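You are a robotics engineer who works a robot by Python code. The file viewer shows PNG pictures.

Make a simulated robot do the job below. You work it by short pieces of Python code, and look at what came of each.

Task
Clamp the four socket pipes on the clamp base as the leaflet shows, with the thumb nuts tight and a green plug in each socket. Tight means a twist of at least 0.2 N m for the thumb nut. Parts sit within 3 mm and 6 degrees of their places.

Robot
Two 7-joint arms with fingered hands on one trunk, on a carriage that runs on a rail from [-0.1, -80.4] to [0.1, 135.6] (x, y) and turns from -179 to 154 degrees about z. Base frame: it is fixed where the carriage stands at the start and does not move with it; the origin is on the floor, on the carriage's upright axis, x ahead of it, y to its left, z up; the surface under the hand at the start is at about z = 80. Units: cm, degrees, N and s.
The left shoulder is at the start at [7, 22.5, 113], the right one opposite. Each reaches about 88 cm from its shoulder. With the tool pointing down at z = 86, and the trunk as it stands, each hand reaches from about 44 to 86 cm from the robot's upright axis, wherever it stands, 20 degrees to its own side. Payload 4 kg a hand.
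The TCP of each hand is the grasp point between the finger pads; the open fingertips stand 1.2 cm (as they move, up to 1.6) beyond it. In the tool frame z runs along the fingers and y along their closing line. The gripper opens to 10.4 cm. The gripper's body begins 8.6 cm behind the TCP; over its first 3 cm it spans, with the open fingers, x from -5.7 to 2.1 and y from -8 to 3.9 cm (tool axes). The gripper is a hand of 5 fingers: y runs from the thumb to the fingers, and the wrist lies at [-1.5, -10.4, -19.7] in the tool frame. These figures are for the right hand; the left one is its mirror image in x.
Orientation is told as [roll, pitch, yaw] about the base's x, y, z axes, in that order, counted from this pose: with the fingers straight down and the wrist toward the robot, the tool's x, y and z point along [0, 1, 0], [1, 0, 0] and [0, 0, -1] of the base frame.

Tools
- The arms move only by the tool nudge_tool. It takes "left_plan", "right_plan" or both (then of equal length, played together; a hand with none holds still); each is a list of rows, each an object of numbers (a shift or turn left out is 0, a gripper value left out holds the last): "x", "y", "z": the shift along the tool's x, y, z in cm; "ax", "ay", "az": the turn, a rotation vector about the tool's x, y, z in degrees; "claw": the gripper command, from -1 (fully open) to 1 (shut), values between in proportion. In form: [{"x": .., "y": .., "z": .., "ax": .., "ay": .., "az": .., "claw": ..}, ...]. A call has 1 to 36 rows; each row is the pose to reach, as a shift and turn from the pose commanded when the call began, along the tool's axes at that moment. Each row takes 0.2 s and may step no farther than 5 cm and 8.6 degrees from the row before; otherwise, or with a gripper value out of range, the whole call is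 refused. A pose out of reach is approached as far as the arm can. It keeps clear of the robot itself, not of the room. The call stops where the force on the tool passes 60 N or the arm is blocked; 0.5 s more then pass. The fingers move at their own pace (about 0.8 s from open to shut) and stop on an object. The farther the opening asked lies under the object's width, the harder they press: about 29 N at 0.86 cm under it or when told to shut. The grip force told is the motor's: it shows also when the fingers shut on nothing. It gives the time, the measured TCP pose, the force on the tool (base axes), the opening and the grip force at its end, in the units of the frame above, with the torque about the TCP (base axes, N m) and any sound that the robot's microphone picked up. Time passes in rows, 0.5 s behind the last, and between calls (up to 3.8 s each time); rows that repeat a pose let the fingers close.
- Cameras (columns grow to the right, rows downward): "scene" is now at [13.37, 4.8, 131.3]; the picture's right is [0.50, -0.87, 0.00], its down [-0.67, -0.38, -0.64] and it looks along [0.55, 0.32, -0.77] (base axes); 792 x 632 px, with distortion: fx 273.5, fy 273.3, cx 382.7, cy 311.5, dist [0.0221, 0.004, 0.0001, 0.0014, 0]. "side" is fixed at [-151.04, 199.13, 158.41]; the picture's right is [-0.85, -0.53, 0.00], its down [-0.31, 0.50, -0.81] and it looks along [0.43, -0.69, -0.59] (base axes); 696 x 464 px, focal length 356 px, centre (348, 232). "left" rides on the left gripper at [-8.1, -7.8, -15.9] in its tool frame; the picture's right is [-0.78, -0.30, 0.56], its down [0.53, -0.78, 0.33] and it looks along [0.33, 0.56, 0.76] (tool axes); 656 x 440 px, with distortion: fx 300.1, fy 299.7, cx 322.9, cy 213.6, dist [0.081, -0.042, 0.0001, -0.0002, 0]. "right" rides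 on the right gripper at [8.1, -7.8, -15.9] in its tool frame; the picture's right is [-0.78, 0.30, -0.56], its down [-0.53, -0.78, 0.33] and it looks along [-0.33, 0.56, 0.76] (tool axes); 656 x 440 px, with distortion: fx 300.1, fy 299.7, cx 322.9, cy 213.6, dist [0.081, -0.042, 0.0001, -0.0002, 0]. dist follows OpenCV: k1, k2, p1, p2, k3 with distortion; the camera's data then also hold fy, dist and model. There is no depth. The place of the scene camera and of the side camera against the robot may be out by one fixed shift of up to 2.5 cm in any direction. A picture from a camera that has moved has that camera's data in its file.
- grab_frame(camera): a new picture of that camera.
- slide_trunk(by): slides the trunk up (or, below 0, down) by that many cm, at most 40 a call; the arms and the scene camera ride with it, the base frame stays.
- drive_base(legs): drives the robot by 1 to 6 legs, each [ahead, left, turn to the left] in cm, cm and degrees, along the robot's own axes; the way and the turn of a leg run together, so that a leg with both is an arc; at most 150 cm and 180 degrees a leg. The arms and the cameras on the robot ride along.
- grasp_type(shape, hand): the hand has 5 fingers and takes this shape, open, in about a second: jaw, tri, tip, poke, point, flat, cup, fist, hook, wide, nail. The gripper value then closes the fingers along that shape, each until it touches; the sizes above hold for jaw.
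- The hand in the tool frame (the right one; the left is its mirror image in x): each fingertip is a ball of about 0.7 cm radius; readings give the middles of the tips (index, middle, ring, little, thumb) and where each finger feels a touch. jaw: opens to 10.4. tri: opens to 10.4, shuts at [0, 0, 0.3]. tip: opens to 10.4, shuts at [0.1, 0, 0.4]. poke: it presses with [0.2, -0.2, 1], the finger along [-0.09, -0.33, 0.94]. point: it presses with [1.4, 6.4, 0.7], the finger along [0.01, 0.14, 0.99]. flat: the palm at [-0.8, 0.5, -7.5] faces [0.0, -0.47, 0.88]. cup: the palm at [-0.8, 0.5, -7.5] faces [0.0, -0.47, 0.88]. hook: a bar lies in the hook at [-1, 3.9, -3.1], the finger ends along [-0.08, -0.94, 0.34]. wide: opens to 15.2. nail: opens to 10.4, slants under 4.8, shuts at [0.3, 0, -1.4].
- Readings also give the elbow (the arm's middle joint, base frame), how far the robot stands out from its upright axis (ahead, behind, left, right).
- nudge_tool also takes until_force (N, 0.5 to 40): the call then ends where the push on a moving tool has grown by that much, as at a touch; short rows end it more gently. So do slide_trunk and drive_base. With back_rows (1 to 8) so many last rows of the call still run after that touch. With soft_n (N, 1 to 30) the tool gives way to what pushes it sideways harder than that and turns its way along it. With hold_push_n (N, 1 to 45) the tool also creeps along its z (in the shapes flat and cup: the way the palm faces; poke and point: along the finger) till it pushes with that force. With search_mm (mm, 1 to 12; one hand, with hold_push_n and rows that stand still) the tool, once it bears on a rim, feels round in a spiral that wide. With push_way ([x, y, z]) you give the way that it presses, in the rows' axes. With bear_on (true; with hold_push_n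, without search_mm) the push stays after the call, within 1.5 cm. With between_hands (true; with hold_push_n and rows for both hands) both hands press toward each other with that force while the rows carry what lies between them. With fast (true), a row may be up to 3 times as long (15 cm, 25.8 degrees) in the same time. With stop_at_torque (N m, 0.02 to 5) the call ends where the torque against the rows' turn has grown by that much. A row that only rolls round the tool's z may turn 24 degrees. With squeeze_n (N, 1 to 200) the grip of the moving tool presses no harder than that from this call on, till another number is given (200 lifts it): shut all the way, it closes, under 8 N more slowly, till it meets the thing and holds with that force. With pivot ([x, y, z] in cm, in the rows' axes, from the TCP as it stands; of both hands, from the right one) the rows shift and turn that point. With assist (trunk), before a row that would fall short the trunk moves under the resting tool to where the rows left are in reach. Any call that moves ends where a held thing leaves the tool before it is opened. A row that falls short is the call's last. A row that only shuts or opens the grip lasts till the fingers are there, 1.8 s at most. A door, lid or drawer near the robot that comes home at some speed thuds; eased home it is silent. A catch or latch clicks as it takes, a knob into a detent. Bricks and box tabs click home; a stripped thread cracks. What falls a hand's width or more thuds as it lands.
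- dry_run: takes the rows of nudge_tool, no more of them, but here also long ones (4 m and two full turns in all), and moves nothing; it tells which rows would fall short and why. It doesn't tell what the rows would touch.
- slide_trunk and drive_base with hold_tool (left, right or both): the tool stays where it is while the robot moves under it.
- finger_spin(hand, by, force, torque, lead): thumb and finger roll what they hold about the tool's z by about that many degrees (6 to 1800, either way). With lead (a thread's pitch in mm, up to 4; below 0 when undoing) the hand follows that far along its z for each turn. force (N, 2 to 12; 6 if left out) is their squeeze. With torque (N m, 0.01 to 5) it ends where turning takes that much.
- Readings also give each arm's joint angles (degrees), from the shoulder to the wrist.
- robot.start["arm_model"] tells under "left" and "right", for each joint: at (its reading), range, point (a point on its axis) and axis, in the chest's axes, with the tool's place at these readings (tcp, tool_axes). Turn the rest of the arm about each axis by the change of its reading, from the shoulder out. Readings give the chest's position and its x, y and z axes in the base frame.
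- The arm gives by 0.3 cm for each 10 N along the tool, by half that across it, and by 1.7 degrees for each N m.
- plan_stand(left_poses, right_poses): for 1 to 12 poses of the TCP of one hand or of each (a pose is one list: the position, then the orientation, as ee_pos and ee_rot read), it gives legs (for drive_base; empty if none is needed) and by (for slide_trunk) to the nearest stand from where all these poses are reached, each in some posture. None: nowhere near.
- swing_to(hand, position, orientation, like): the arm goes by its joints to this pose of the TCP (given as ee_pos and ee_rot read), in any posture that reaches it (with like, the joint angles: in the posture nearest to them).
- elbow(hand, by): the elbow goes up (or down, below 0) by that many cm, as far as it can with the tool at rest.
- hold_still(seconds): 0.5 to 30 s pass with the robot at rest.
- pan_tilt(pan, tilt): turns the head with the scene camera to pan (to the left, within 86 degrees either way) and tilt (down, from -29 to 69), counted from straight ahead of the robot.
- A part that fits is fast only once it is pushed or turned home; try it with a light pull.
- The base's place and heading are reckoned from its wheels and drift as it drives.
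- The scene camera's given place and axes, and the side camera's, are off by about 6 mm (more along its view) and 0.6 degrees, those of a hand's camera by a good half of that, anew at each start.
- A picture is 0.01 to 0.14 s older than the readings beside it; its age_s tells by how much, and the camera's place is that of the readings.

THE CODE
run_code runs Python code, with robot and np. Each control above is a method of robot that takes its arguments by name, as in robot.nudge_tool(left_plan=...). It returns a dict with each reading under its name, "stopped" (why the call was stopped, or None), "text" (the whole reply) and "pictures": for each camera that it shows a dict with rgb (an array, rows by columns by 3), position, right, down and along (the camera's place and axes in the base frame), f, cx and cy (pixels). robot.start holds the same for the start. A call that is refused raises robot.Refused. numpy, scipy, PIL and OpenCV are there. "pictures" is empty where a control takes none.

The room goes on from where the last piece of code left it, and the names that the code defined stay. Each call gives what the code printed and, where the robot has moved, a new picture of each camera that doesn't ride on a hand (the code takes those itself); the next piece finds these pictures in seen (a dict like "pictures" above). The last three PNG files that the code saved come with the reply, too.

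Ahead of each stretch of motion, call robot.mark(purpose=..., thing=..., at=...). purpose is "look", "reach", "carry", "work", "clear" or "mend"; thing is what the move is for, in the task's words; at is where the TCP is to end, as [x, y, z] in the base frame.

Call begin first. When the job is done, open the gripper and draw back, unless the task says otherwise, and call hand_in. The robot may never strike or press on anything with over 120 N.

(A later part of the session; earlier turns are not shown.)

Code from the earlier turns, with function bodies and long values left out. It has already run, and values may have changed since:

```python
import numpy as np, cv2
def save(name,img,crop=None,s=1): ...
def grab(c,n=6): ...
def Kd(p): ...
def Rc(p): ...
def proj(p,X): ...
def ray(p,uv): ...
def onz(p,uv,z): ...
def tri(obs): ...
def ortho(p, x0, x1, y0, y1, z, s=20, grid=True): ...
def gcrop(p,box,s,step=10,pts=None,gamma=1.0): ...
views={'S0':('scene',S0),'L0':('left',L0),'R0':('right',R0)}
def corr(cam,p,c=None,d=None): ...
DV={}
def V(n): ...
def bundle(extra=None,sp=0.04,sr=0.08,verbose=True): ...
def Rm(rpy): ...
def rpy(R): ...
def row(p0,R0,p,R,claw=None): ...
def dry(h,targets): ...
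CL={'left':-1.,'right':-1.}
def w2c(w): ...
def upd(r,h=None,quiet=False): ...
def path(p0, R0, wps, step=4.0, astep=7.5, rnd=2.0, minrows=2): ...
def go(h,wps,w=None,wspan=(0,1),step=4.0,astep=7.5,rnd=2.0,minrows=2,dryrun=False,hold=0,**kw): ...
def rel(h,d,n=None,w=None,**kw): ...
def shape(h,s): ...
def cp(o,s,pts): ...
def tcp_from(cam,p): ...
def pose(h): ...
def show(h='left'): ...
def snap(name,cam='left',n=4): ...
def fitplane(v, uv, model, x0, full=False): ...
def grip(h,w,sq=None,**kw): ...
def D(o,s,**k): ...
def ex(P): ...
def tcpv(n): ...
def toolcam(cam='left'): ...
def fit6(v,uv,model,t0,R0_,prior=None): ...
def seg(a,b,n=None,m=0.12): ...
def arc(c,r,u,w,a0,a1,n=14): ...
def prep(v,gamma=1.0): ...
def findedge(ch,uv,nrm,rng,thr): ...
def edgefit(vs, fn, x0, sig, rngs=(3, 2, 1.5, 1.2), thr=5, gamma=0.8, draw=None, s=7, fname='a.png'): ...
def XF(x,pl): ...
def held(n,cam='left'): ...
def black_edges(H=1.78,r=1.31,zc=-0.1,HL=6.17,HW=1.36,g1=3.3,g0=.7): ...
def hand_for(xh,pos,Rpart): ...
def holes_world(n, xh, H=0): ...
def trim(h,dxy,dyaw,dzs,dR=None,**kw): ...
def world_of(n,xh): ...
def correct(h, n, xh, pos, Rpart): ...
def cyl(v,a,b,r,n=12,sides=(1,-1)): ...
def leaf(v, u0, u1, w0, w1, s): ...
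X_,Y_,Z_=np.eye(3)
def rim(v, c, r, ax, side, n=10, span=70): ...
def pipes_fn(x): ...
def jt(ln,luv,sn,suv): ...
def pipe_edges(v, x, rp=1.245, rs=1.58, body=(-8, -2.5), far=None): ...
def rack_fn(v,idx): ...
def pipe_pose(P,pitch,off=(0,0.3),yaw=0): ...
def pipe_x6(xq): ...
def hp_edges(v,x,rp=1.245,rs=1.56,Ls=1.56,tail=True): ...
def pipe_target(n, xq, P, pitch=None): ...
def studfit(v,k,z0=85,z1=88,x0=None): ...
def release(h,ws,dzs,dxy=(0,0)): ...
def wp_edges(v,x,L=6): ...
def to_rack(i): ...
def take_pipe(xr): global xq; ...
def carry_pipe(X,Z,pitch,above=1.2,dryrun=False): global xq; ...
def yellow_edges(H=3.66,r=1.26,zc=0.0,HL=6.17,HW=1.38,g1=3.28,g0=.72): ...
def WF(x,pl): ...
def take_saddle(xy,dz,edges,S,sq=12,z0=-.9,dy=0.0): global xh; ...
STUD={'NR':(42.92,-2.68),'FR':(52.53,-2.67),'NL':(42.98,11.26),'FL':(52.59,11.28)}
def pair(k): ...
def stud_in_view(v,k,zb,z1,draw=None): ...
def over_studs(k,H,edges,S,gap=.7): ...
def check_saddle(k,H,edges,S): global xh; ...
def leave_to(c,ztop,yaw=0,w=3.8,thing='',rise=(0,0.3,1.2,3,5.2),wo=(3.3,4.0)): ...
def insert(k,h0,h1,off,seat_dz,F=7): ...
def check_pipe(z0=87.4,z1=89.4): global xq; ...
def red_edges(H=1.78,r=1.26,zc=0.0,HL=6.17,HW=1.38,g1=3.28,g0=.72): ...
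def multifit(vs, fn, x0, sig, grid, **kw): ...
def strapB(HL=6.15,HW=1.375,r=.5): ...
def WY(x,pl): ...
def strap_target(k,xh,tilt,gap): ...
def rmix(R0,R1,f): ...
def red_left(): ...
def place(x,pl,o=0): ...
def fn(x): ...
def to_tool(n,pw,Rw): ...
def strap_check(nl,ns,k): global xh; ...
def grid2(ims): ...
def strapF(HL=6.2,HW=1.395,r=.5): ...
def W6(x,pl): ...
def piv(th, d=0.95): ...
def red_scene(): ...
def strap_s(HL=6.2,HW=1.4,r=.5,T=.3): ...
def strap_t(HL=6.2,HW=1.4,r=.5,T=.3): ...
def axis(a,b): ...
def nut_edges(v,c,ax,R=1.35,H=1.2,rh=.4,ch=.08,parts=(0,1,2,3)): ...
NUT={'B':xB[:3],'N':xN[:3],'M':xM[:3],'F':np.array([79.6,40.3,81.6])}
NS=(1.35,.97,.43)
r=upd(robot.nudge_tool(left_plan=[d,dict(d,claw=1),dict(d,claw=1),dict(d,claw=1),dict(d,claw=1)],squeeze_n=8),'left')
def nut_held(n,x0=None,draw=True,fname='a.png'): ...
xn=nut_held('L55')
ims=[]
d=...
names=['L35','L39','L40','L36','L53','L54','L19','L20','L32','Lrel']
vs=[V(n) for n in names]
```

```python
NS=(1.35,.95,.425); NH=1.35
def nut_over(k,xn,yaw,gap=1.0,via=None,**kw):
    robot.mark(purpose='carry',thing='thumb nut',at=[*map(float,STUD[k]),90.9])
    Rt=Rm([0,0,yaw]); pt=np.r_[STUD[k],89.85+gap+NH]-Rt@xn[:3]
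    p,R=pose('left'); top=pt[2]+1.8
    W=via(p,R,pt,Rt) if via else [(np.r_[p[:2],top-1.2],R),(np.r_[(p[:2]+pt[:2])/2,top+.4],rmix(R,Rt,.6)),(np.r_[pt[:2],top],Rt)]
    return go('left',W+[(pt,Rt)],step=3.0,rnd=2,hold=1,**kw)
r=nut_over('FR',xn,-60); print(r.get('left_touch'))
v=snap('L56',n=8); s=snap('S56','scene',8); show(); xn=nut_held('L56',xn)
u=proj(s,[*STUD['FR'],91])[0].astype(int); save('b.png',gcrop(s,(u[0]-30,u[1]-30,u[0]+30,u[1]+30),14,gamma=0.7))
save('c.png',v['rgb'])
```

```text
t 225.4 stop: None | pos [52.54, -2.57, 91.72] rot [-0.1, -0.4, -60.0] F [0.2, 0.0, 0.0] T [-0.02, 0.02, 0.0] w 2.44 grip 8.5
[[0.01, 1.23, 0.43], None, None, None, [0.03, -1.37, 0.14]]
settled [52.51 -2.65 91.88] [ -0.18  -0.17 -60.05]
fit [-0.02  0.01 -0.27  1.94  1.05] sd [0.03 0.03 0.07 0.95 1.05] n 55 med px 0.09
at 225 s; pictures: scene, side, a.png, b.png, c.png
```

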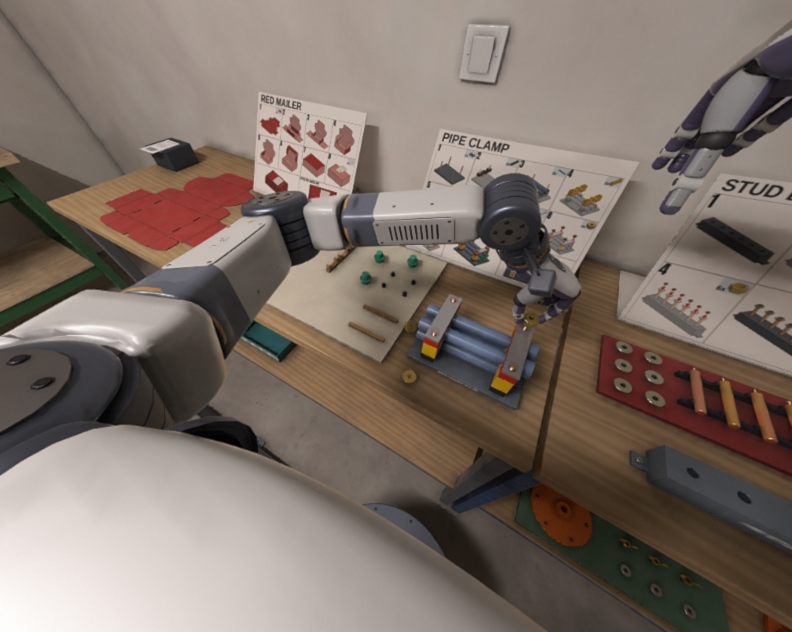

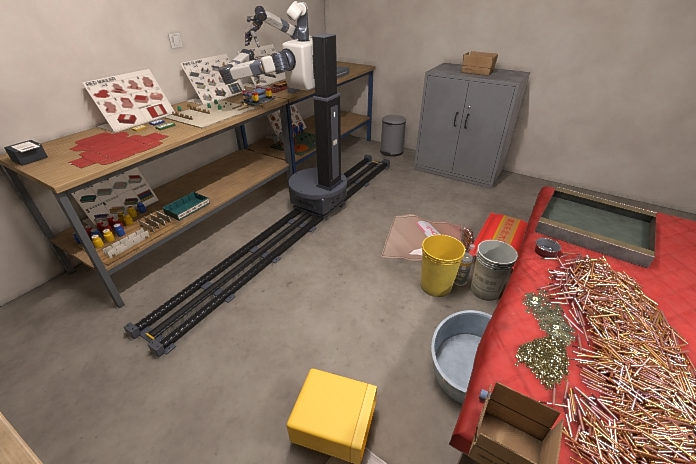

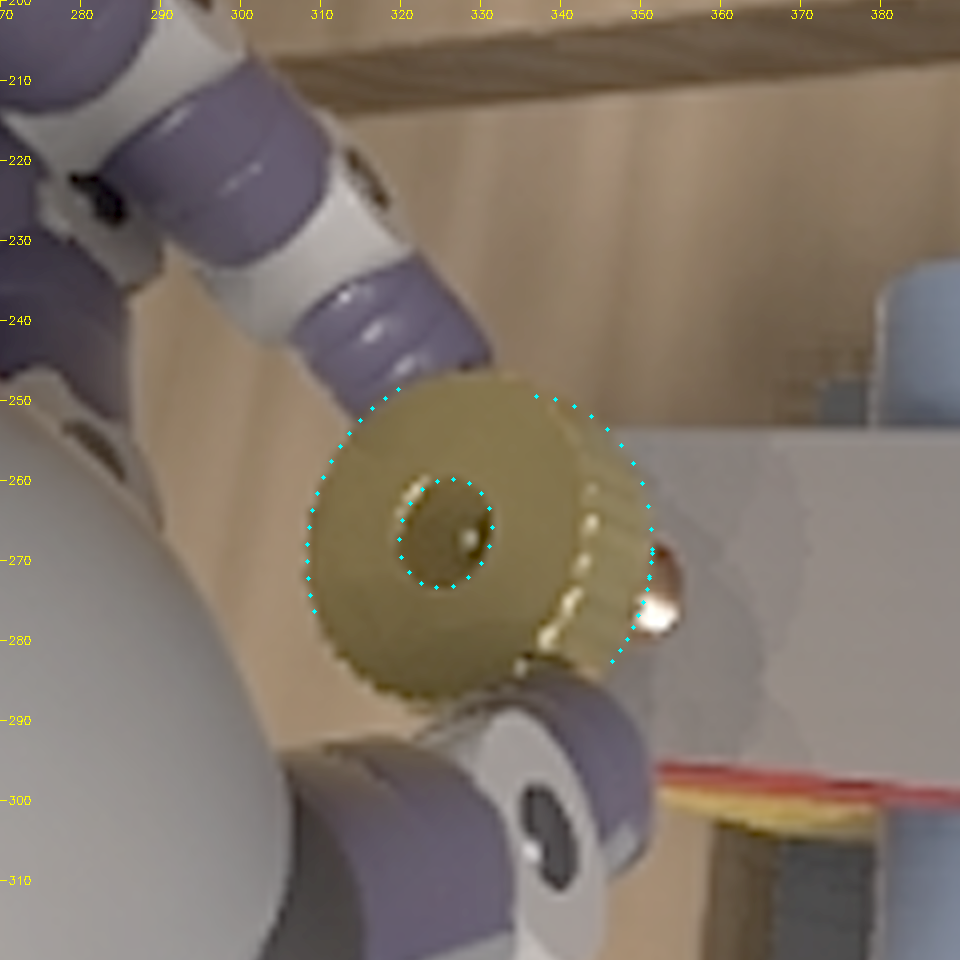

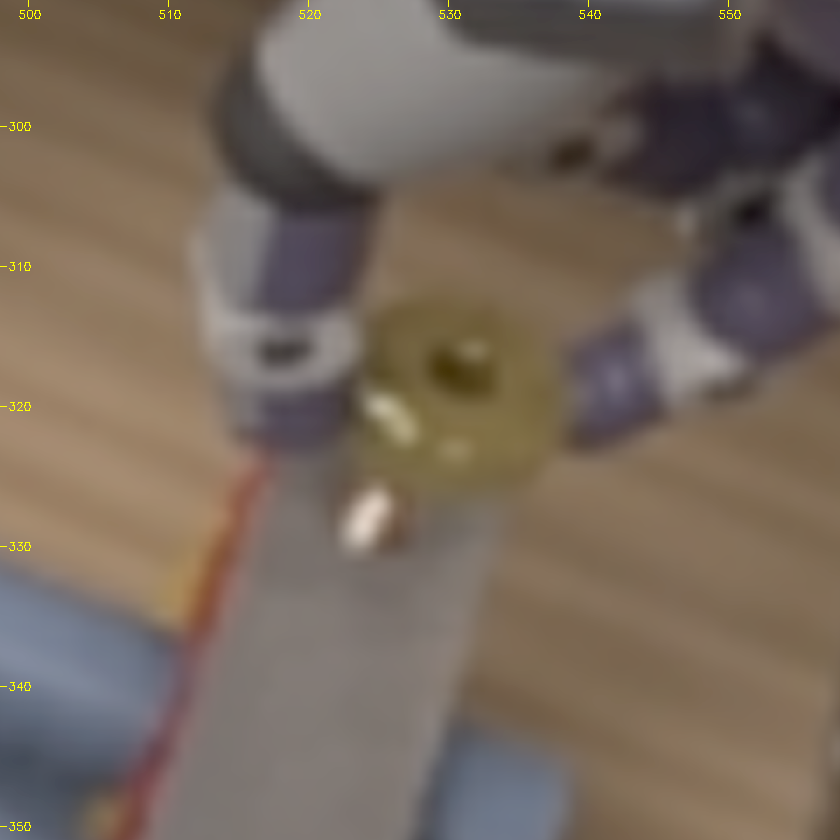

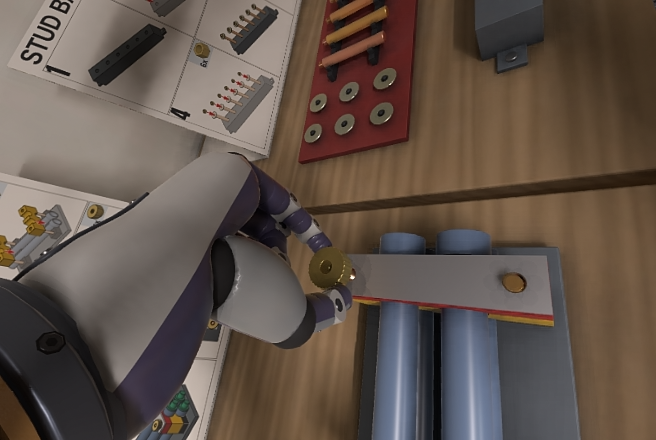

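```python
ZS=89.17
def stud_edges(v,c,full=True):
    c=np.r_[c,0]
    E=[rim(v,c+[0,0,ZS],.4,Z_,1,8,60)]
    if full: E+= [rim(v,c+[0,0,89.78],.39,Z_,-1,8,70)]+cyl(v,c+[0,0,ZS+.05],c+[0,0,89.7],.4,4)
    return E
def overlay(v,pls,box,s,gamma=.7):
    im=gcrop(v,box,s,gamma=gamma)
    for q,col in zip(pls,[(0,255,255),(255,0,255),(0,255,0),(255,255,0)]):
        for u,w in proj(v,np.vstack(q)): cv2.circle(im,(int(round((u-box[0])*s)),int(round((w-box[1])*s))),2,col,-1)
    return im
def strap_top(x0=-6.2,x1=3.0): return [seg((x0,1.395,0),(x1,1.395,0),24),seg((x0,-1.395,0),(x1,-1.395,0),24),seg((-6.2,-1.395,0),(-6.2,1.395,0),10)]
c,a=pair('R')
xs_=edgefit([v],lambda x:[WF(x,strap_top())],[*c,ZS,a],[.3,.3,.15,1],rngs=(3,2,1.5))
xsn=edgefit([v],lambda x:[stud_edges(v,x)[1:]],STUD['NR'],[.2,.2],rngs=(3,2,1.5))
pn,Rn=world_of('L56',np.r_[xn[:3],0,0,0]); axw=Rn@axis(xn[3],xn[4]); print('nut top',pn,'axis',axw,'bottom',pn+axw*NH)
save('a.png',np.vstack([overlay(v,[stud_edges(v,STUD['FR'],False)+[arc(np.r_[STUD['FR'],ZS],.5,X_,Y_,90,270,8)],WF(xs_,strap_top())],(330,245,380,305),12),overlay(v,[stud_edges(v,STUD['NR'])+[arc(np.r_[STUD['NR'],ZS],.5,X_,Y_,90,270,8)],stud_edges(v,xsn)],(490,255,540,315),12)]))
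save('b.png',overlay(s,[stud_edges(s,STUD['FR'])+stud_edges(s,STUD['NR']),nut_edges(s,pn,-axw,*NS),WF(xs_,strap_top(x1=6))],(495,305,545,385),14))
```

```text
fit [47.73 -2.75 89.4   0.14] sd [0.   0.01 0.04 0.06] n 58 med px 0.10
fit [42.96 -2.64] sd [0.01 0.01] n 16 med px 0.18
nut top [52.5  -2.67 92.15] axis [ 0.04 -0.   -1.  ] bottom [52.55 -2.68 90.8 ]
at 225 s; pictures: a.png, b.png
```

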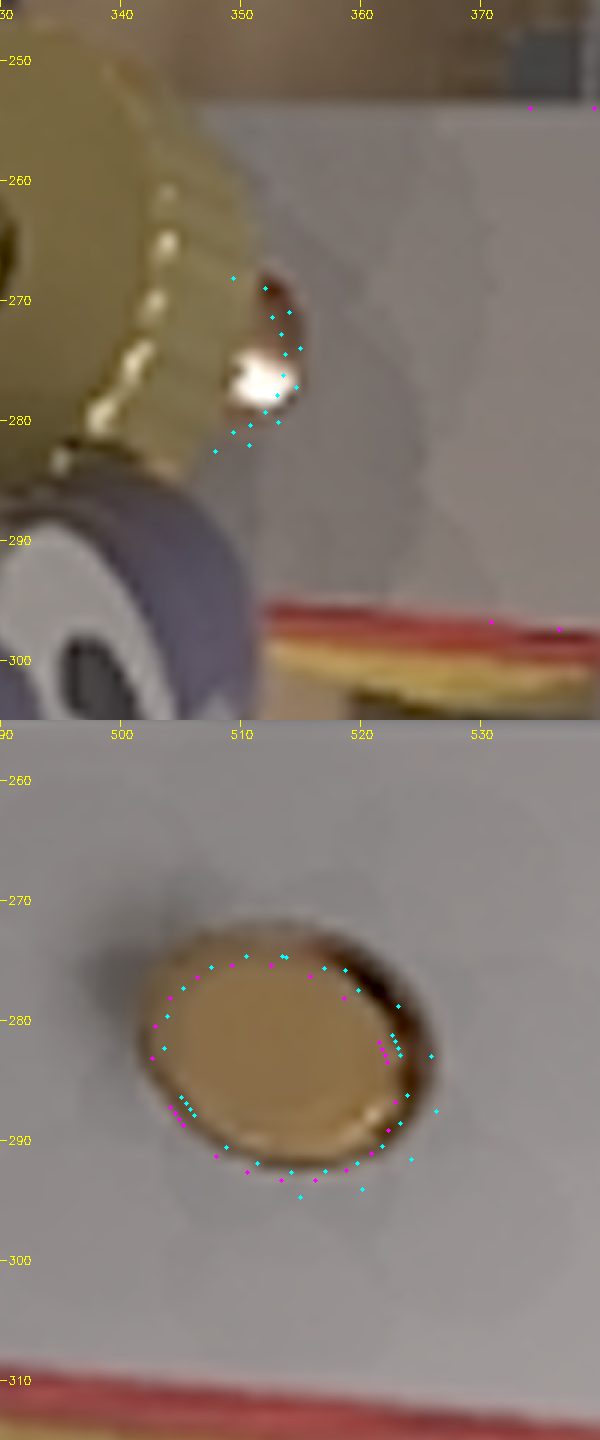

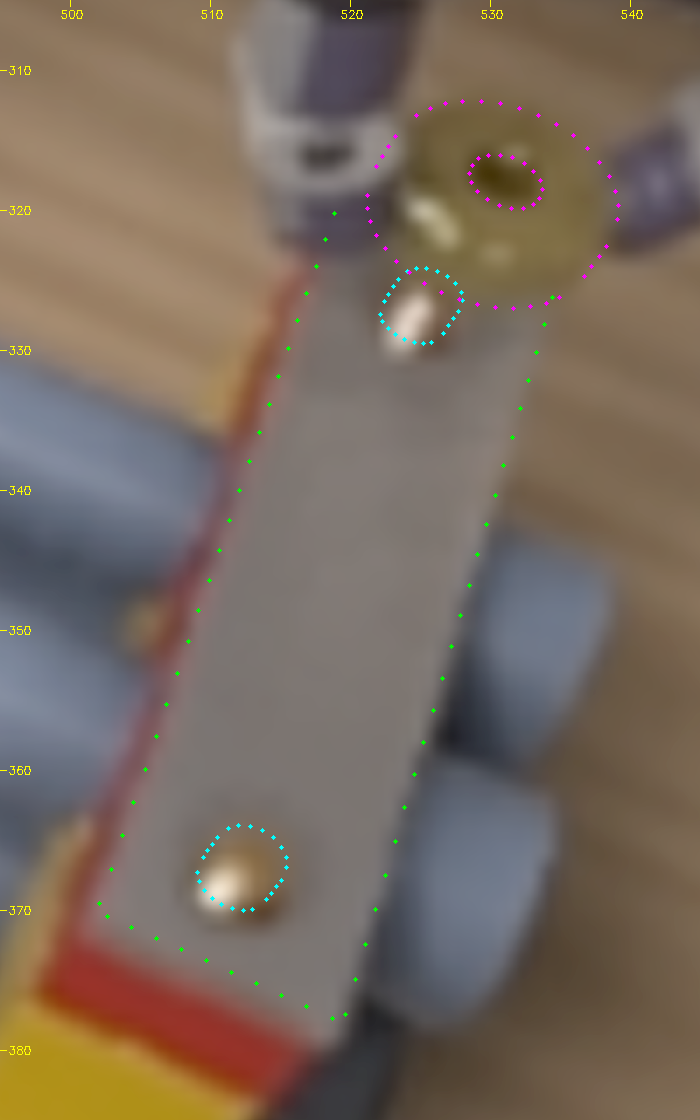

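```python
r=trim('left',[-.04,-.07],0,[-.15,-.5,-.75,-.9,-1.05,-1.2,-1.35,-1.5],until_force=3); print(r.get('left_touch')); print(r['text'][:200]); print([k for k in r if 'sound' in k or 'heard' in k])
def nut_state(n,k,sn=None):
    global xn
    v=snap(n,n=8); s=snap('S'+n[1:],'scene',8); show(); xn=nut_held(n,xn)
    pn,Rn=world_of(n,np.r_[xn[:3],0,0,0]); axw=Rn@axis(xn[3],xn[4]); print('nut top',pn,'axis',axw,'bottom',pn+axw*NH,'stud',STUD[k])
    u=proj(s,[*STUD[k],90.5])[0].astype(int); save('b.png',overlay(s,[nut_edges(s,pn,-axw,*NS)],(u[0]-25,u[1]-25,u[0]+25,u[1]+25),14))
    return v,s,pn,axw
v,s,pn,axw=nut_state('L57','FR')
xs_=edgefit([v],lambda x:[WF(x,strap_top())],[*c,ZS,a],[.3,.3,.15,1],rngs=(3,2,1.5))
```

```text
t 227.8 stop: stopped in row 8 (left hand): the force on the tool changed by as much as was asked; the commanded pose now lies on the row's line, as far along as the tool got | pos [52.53, -2.84, 90.73] rot [-0.2, -0.4, -60.0] F [0.8, 0.0, 0.7] T [-0.04, -0.03, -0.01] w 2.48 grip 8.2
[[-0.01, 1.33, 0.42], None, None, None, [0.06, -1.35, 0.21]]
clock: 227.8
left_ee_pos: [52.53, -2.84, 90.73]
left_ee_rot: [-0.2, -0.4, -60.0]
left_wrist_force: [0.8, 0.0, 0.7]
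left_ft_torque: [-0.04, -0.03, -0.01]
left_width: 2.48
left_grip_force: 8.2
left_shap
[]
settled [52.51 -2.75 90.76] [ -0.24  -0.2  -60.03]
fit [ 0.15  0.09 -0.18  1.5   1.96] sd [0.03 0.03 0.07 0.88 1.09] n 53 med px 0.08
nut top [52.69 -2.76 90.94] axis [ 0.04 -0.02 -1.  ] bottom [52.74 -2.79 89.59] stud (52.53, -2.67)
fit [47.72 -2.76 89.38  0.17] sd [0.   0.01 0.03 0.05] n 58 med px 0.05
at 228 s; pictures: scene, side, a.png, b.png
```

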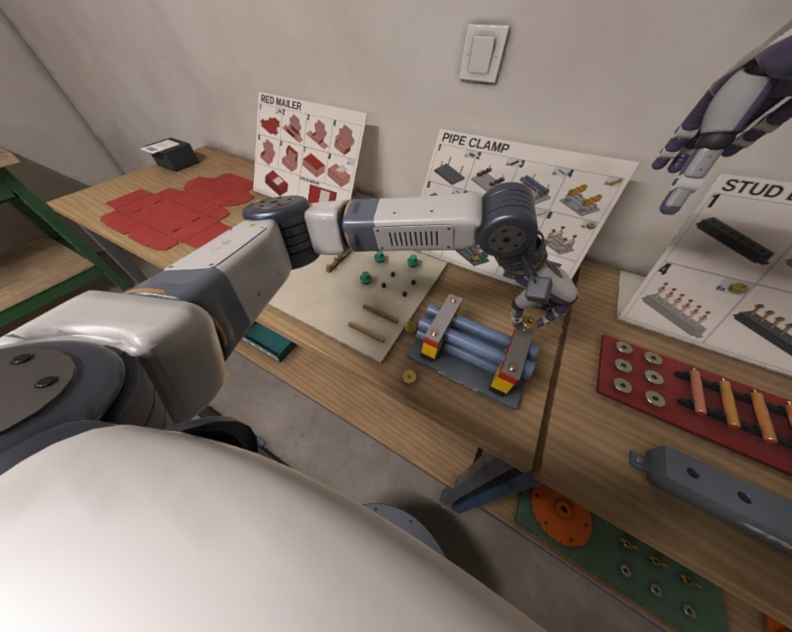

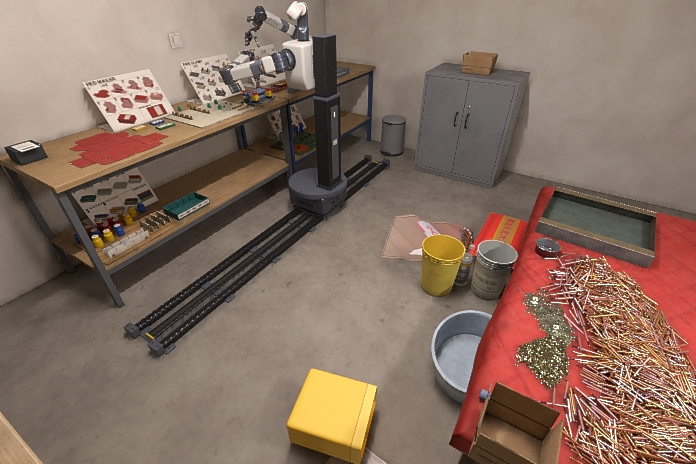

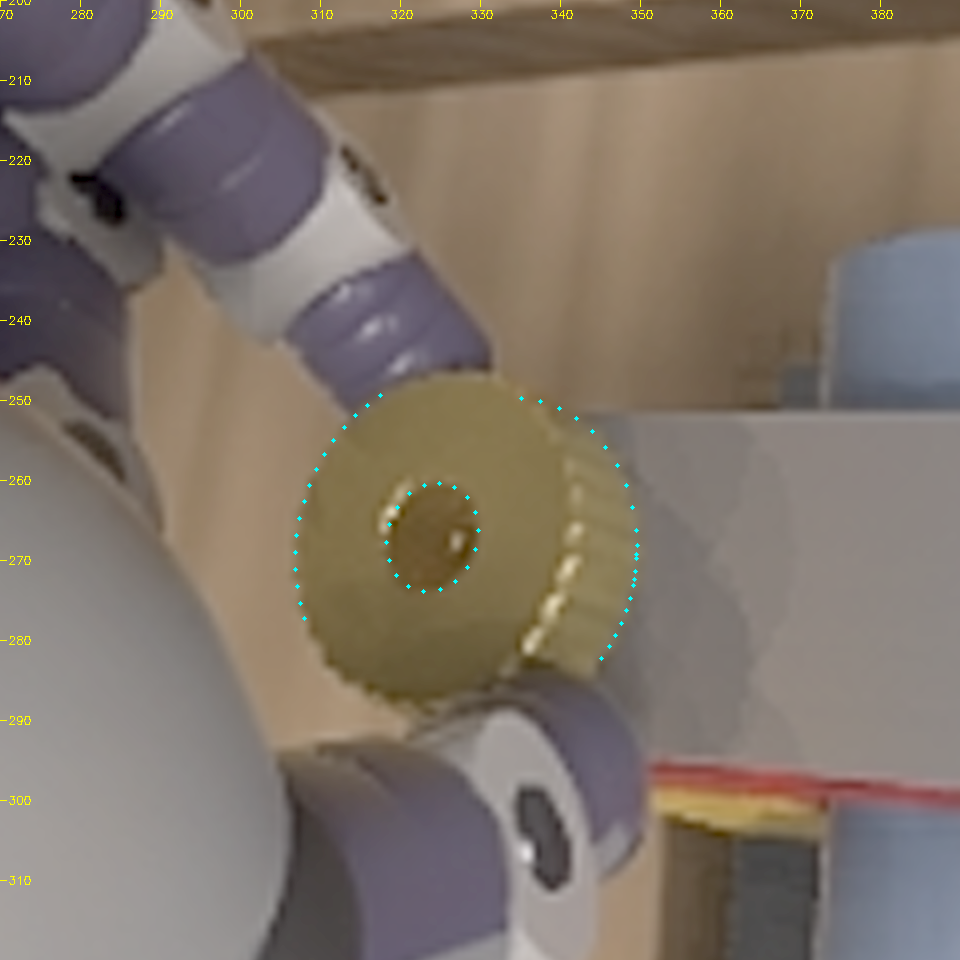

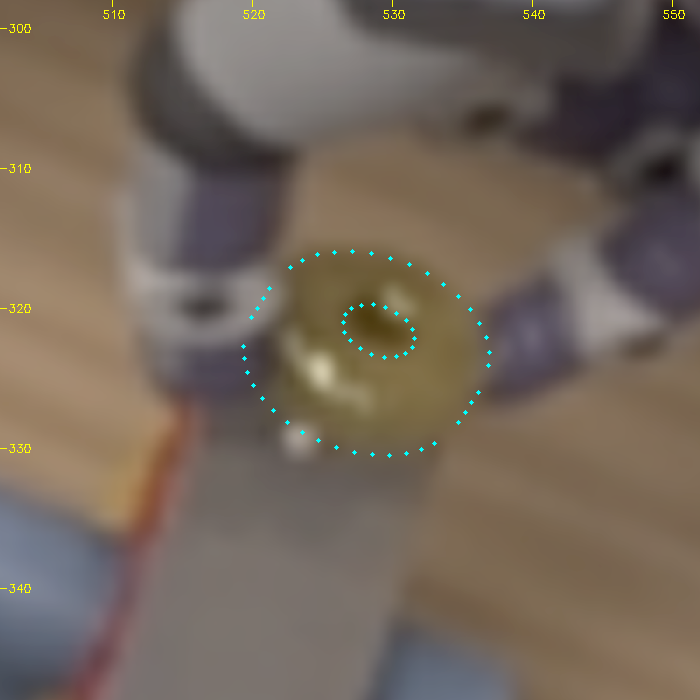

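```python
robot.mark(purpose='work',thing='thumb nut',at=[52.5,-2.75,90.3])
r=upd(robot.finger_spin(hand='left',by=720,force=6,torque=0.25,lead=1.25),'left'); 
print([ (k,r[k]) for k in r if k not in ST0] if 'ST0' in globals() else [l for l in r['text'].split('\n') if not l.startswith('right')])
v,s,pn,axw=nut_state('L58','FR')
xs_=edgefit([v],lambda x:[WF(x,strap_top())],[*c,ZS,a],[.3,.3,.15,1],rngs=(3,2,1.5))
```

```text
t 269.6 stop: None | pos [52.39, -2.81, 90.53] rot [-0.2, -0.4, -60.0] F [0.4, -0.1, -0.5] T [0.01, 0.02, 0.04] w 3.19 grip 0.0
['clock: 269.6', 'left_ee_pos: [52.39, -2.81, 90.53]', 'left_ee_rot: [-0.2, -0.4, -60.0]', 'left_wrist_force: [0.4, -0.1, -0.5]', 'left_ft_torque: [0.01, 0.02, 0.04]', 'left_width: 3.19', 'left_grip_force: 0.0', 'left_shape: tip', 'left_fingertips: [[-0.14, 2.23, 0.42], [0.76, -0.27, -5.12], [2.49, -0.54, -5.9], [3.61, -0.77, -6.42], [0.09, -2.37, 0.3]]', 'left_joint angles: [73.5, 27.7, -75.4, 102.6, 69.3, -63.1, 13.1]', 'left_elbow: [37.24, 36.43, 104.96]', 'trunk travel left (down, up): [-63.1, 30.9]', 'robot x, y, heading: [0.2, -0.1, 0.1]', 'stands out: [65.0, 22.8, 157.6, 102.4]', 'chest position: [-0.01, 0.04, 113.57]', 'chest axes: [[1.0, 0.0, 0.0], [0.0, 1.0, 0.0], [0.0, 0.0, 1.0]]', 'head pan, tilt: [29.9, 50.3]', 'fingers rolled: 719.0', 'strokes: 21']
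settled [52.45 -2.66 90.52] [ -0.13  -0.15 -60.07]
fit [ 0.2   0.14 -0.07  1.45  1.39] sd [0.03 0.04 0.07 0.84 1.  ] n 55 med px 0.07
nut top [52.69 -2.68 90.59] axis [ 0.03 -0.01 -1.  ] bottom [52.73 -2.7  89.24] stud (52.53, -2.67)
fit [47.73 -2.67 89.35  0.13] sd [0.   0.01 0.03 0.06] n 58 med px 0.11
at 270 s; pictures: scene, side, a.png, b.png
```

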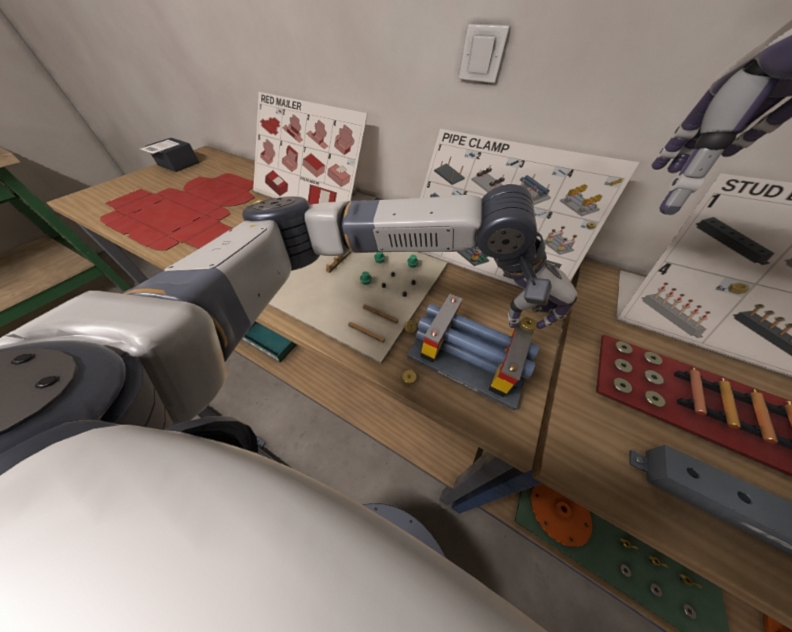

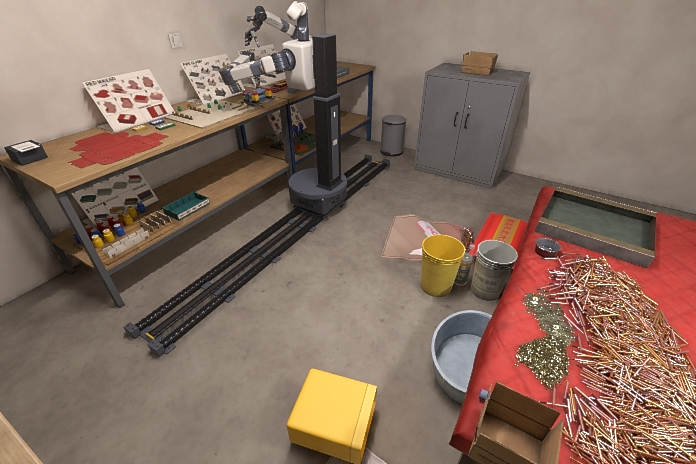

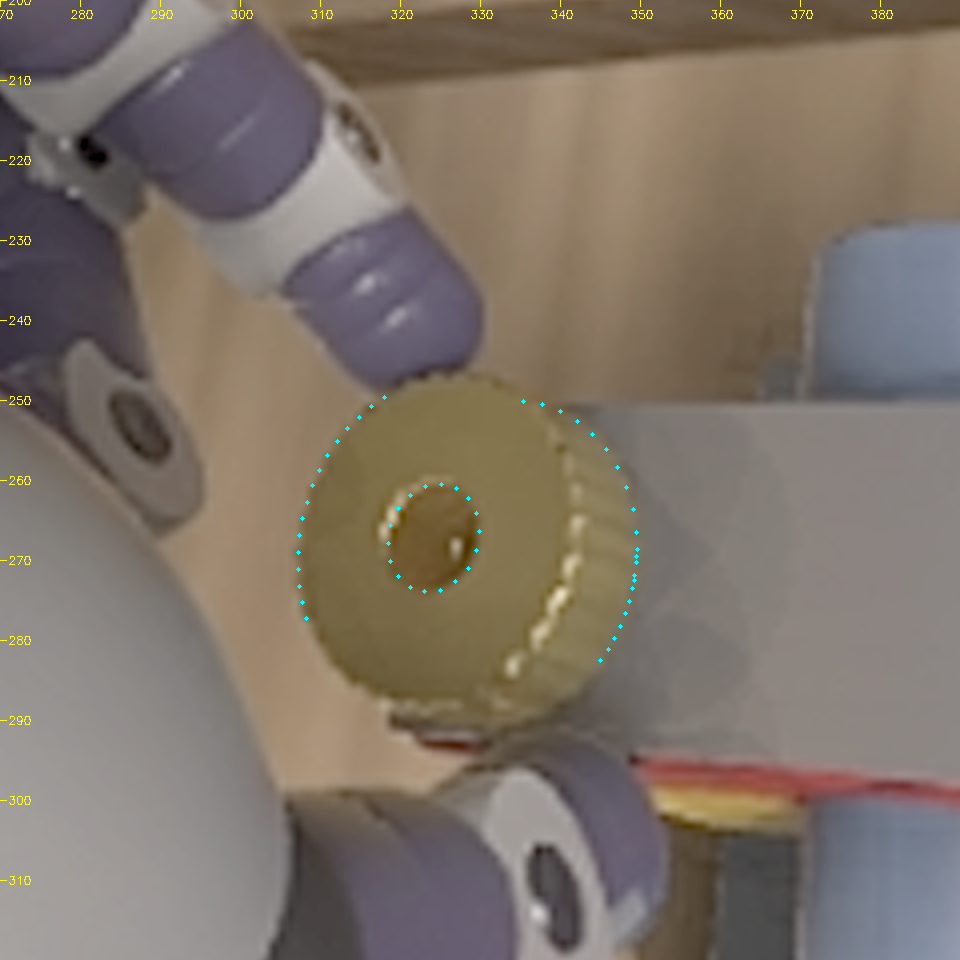

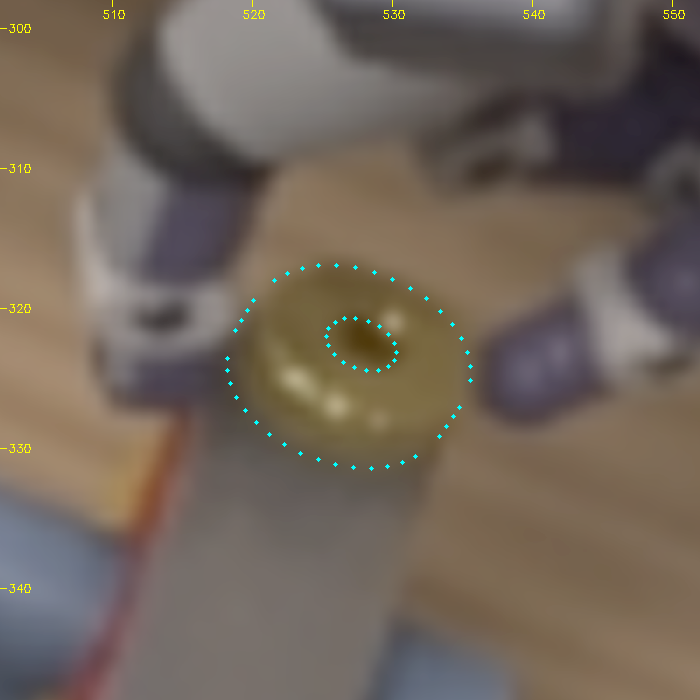

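```python
def spin(by=1800,torque=.3,force=6):
    r=upd(robot.finger_spin(hand='left',by=by,force=force,torque=torque,lead=1.25),'left')
    L=r['text'].split('\n'); i=[j for j,l in enumerate(L) if l.startswith('head pan')][0]; print(L[i+1:],[l for l in L[:i] if 'sound' in l or 'touch' in l or 'allow' in l]); return r
r=spin()
v,s,pn,axw=nut_state('L59','FR')
xs_=edgefit([v],lambda x:[WF(x,strap_top())],[*c,ZS,a],[.3,.3,.15,1],rngs=(3,2,1.5))
```

```text
t 343.2 stop: the grip shut on nothing | pos [54.61, -2.16, 90.57] rot [0.1, -0.6, -31.8] F [6.0, -0.8, -2.1] T [-0.03, -0.06, 0.03] w 0.0 grip 20.0
['fingers rolled: 803.0', 'strokes: 22', 'stopped: the grip shut on nothing'] []
settled [54.58 -2.09 90.59] [  0.19  -0.43 -31.72]
fit [ 0.03  0.15  0.08  9.99 -8.08] sd [0.09 0.08 0.18 1.79 2.1 ] n 30 med px 0.41
nut top [54.73 -2.14 90.51] axis [-0.02  0.22 -0.98] bottom [54.7  -1.84 89.19] stud (52.53, -2.67)
fit [47.78 -2.6  89.24 -0.05] sd [0.01 0.01 0.03 0.06] n 48 med px 0.07
at 343 s; pictures: scene, side, a.png, b.png
```

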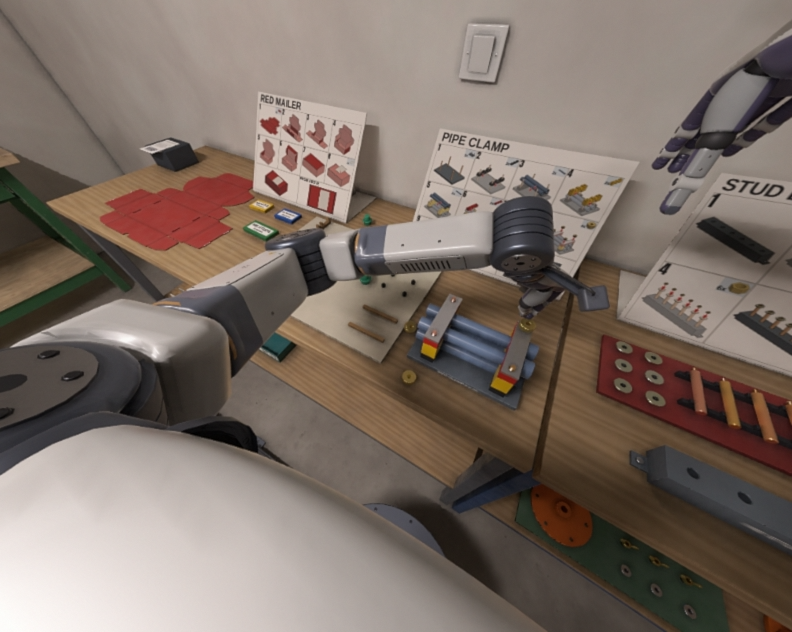

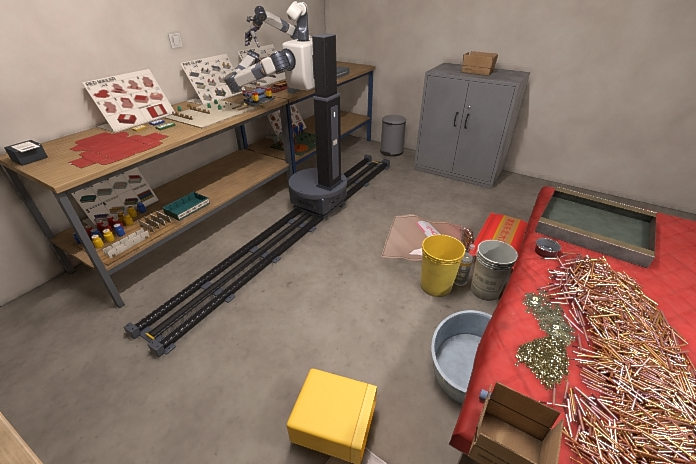

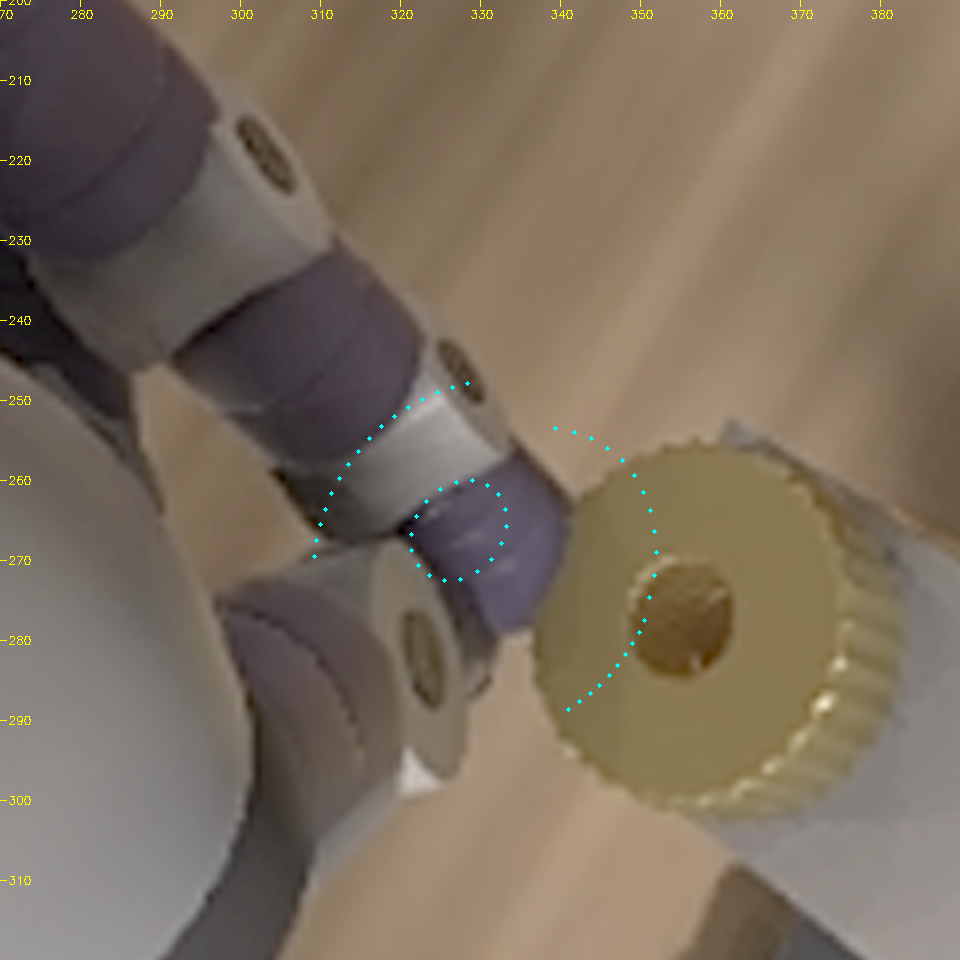

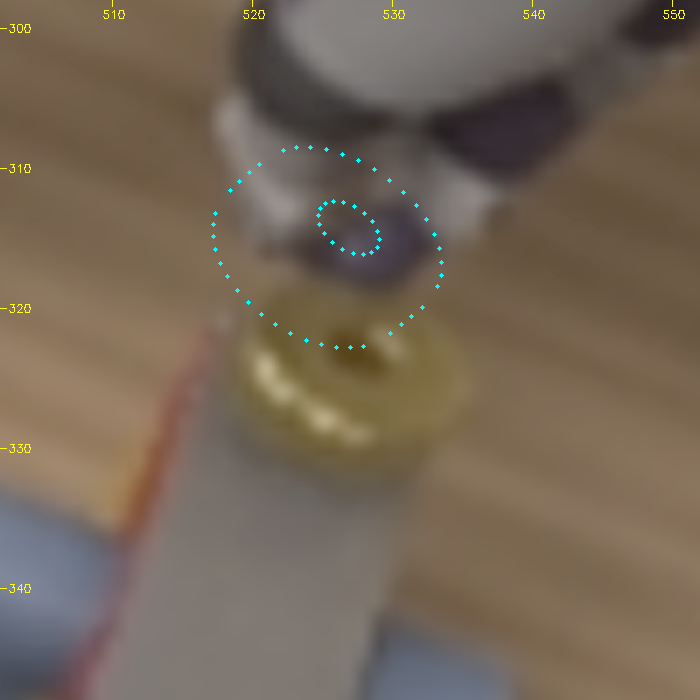

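```python
print(r['left_fingertips'],r.get('left_touch'))
def shift(sa,sb,box):
    A=cv2.cvtColor(views[sa][1]['rgb'],cv2.COLOR_RGB2GRAY).astype(np.float32)[box[1]:box[3],box[0]:box[2]]
    B=cv2.cvtColor(views[sb][1]['rgb'],cv2.COLOR_RGB2GRAY).astype(np.float32)[box[1]:box[3],box[0]:box[2]]
    M=np.eye(2,3,dtype=np.float32); cv2.findTransformECC(A,B,M,cv2.MOTION_TRANSLATION,(3,100,1e-6),None,1); return np.round(M[:,2],2)
BOX=dict(baseL=(402,335,445,368),baseR=(485,362,525,412),tray=(600,335,670,410),nutN=(395,362,425,392))
for k,b in BOX.items(): print(k,shift('S52','S59',b))
t=held('L59'); xq=edgefit([t],lambda x:[nut_edges(t,x[:3],-Z_,*NS)],[-1.57,-1.44,0],[.3,.3,.2],rngs=(6,4,3,2,1.5),draw=(300,230,410,330),s=8)
print(world_of('L59',np.r_[xq,0,0,0])[0])
for yaw in (-90,-105,-120): print(yaw,dry('left',[[45,5,95,0,0,-70],[36.5,12.7,93,0,0,yaw],[36.5,12.7,81.3,0,0,yaw],[36.5,12.7,93,0,0,yaw],[42.9,-2.7,90.5,0,0,-70]]))
```

```text
[[-0.26, -0.2, 0.22], [0.76, -0.17, -5.92], [2.46, -0.53, -6.61], [3.68, -0.52, -7.05], [0.54, -0.3, -0.17]] None
baseL [-0.29  0.57]
baseR [-0.74  0.43]
tray [-0.31  0.47]
nutN [-0.25  0.62]
fit [-1.51 -1.45 -0.01] sd [0.02 0.02 0.05] n 51 med px 0.19
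[52.55 -2.61 90.58]
-90 every row is in reach
left fingertips at the last pose, as now bent (base frame): [[42.3, -2.7, 90.3], [43.3, -2.3, 96.4], [44.8, -1.4, 97.1], [46.0, -1.0, 97.6], [43.1, -2.3, 90.6]]
-105 every row is in reach
left fingertips at the last pose, as now bent (base frame): [[42.3, -2.7, 90.3], [43.3, -2.3, 96.4], [44.8, -1.4, 97.1], [46.0, -1.0, 97.6], [43.1, -2.3, 90.6]]
-120 every row is in reach
left fingertips at the last pose, as now bent (base frame): [[42.3, -2.7, 90.3], [43.3, -2.3, 96.4], [44.8, -1.4, 97.1], [46.0, -1.0, 97.6], [43.1, -2.3, 90.6]]
at 343 s; pictures: scene, side, a.png
```

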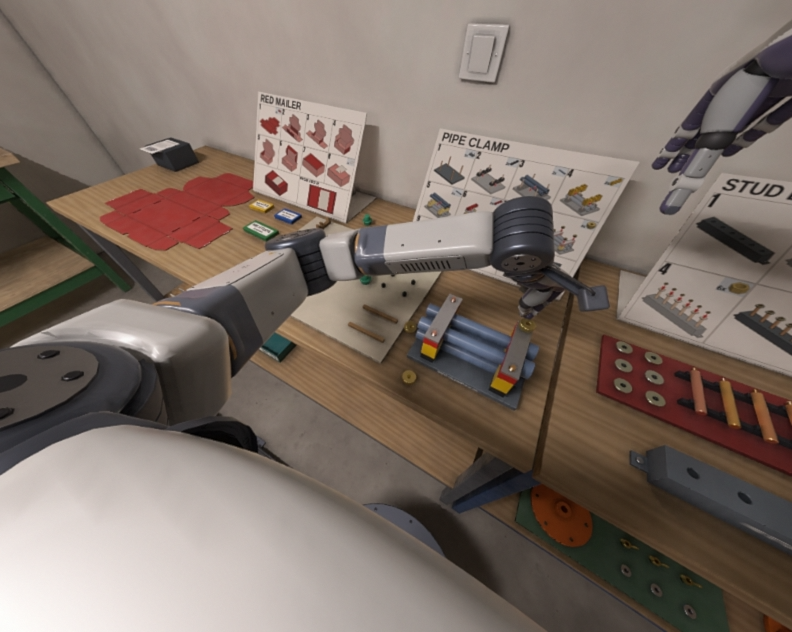

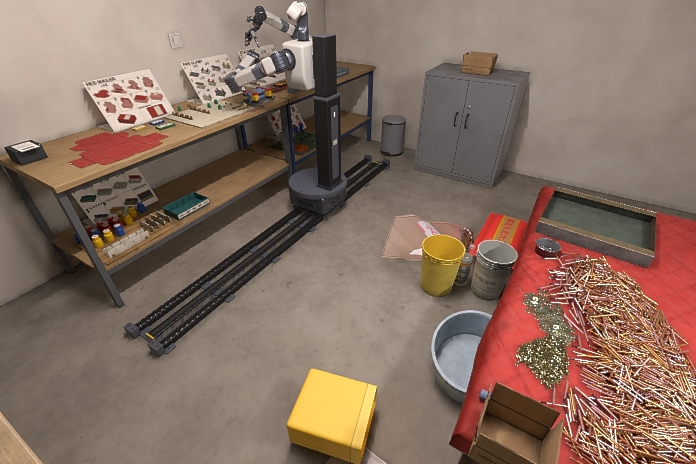

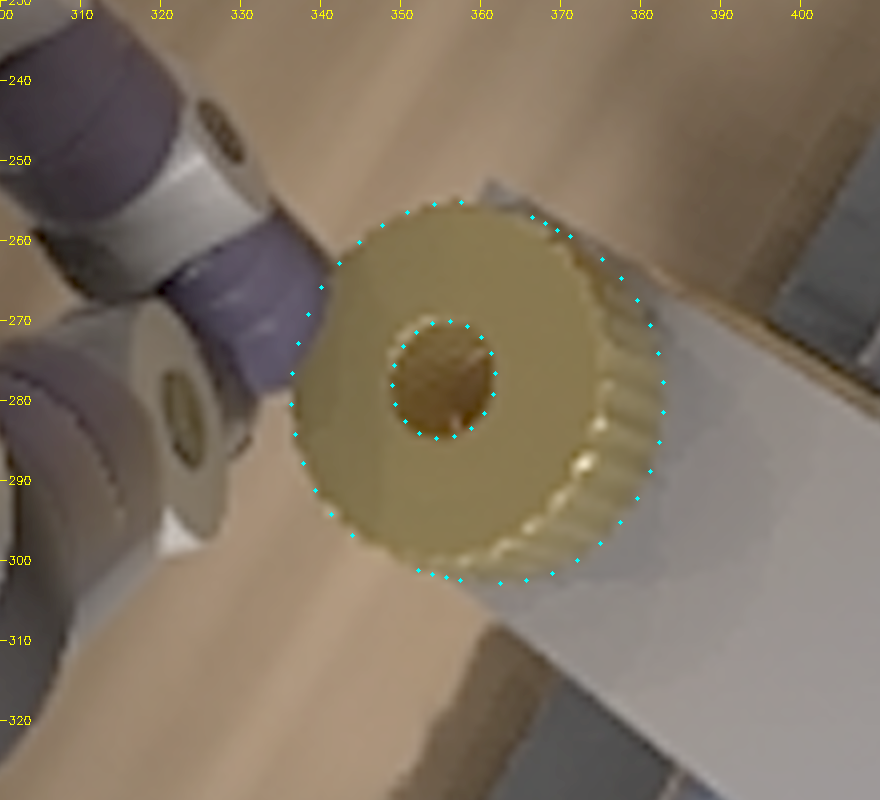

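```python
robot.mark(purpose='clear',thing='thumb nut',at=[54.9,-2.0,93.0])
p,R=pose('left'); Rt=Rm([0,0,-105]); g=np.array([36.52,12.69,81.3])
rows=[row(p,R,p+[.35,.1,.5],R,w2c(.5)),row(p,R,p+[.4,.1,1.6],R,w2c(1.0)),row(p,R,p+[.2,.2,2.8],R,w2c(2.5))]
r=upd(robot.nudge_tool(left_plan=rows,squeeze_n=8),'left'); CL['left']=w2c(2.5)
robot.mark(purpose='reach',thing='thumb nut',at=[36.5,12.7,81.3])
p,R=pose('left')
W=[(np.array([45,5,94.5]),rmix(R,Rt,.6)),(g+[-.6,0,12.2],Rt),(g+[-.2,0,7.5],Rt),(g+[0,0,4.0],Rt)]
r=go('left',W,w=4.2,wspan=(0,.3),step=3.2,rnd=2.5,hold=1)
v=snap('L60',n=6); s=snap('S60','scene',6); show()
x=edgefit([v],lambda x:[nut_edges(v,x[:3],Z_,*NS)],[36.52,12.69,81.6],[.3,.3,.05],rngs=(5,3,2,1.5),draw=(260,180,410,330),s=6)
u=proj(s,[39,12,86])[0].astype(int); save('b.png',gcrop(s,(u[0]-50,u[1]-55,u[0]+50,u[1]+45),9,gamma=0.7))
for k,b in BOX.items(): print(k,shift('S52','S60',b)) if k in('baseR','tray') else 0
```

```text
t 344.3 stop: None | pos [54.51, -1.98, 93.61] rot [0.1, -0.5, -31.8] F [0.8, 0.1, -0.5] T [-0.03, 0.02, 0.01] w 2.22 grip 0.0
t 347.7 stop: None | pos [36.56, 12.68, 85.01] rot [0.0, 0.1, -104.8] F [-0.9, -0.1, 0.0] T [-0.01, -0.02, -0.01] w 4.07 grip 0.0
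settled [36.6  12.69 85.07] [   0.03    0.2  -104.82]
fit [36.59 12.5  81.49] sd [0.03 0.05 0.09] n 52 med px 0.22
baseR [-0.97  0.69]
tray [-1.18  0.74]
at 348 s; pictures: scene, side, a.png, b.png
```

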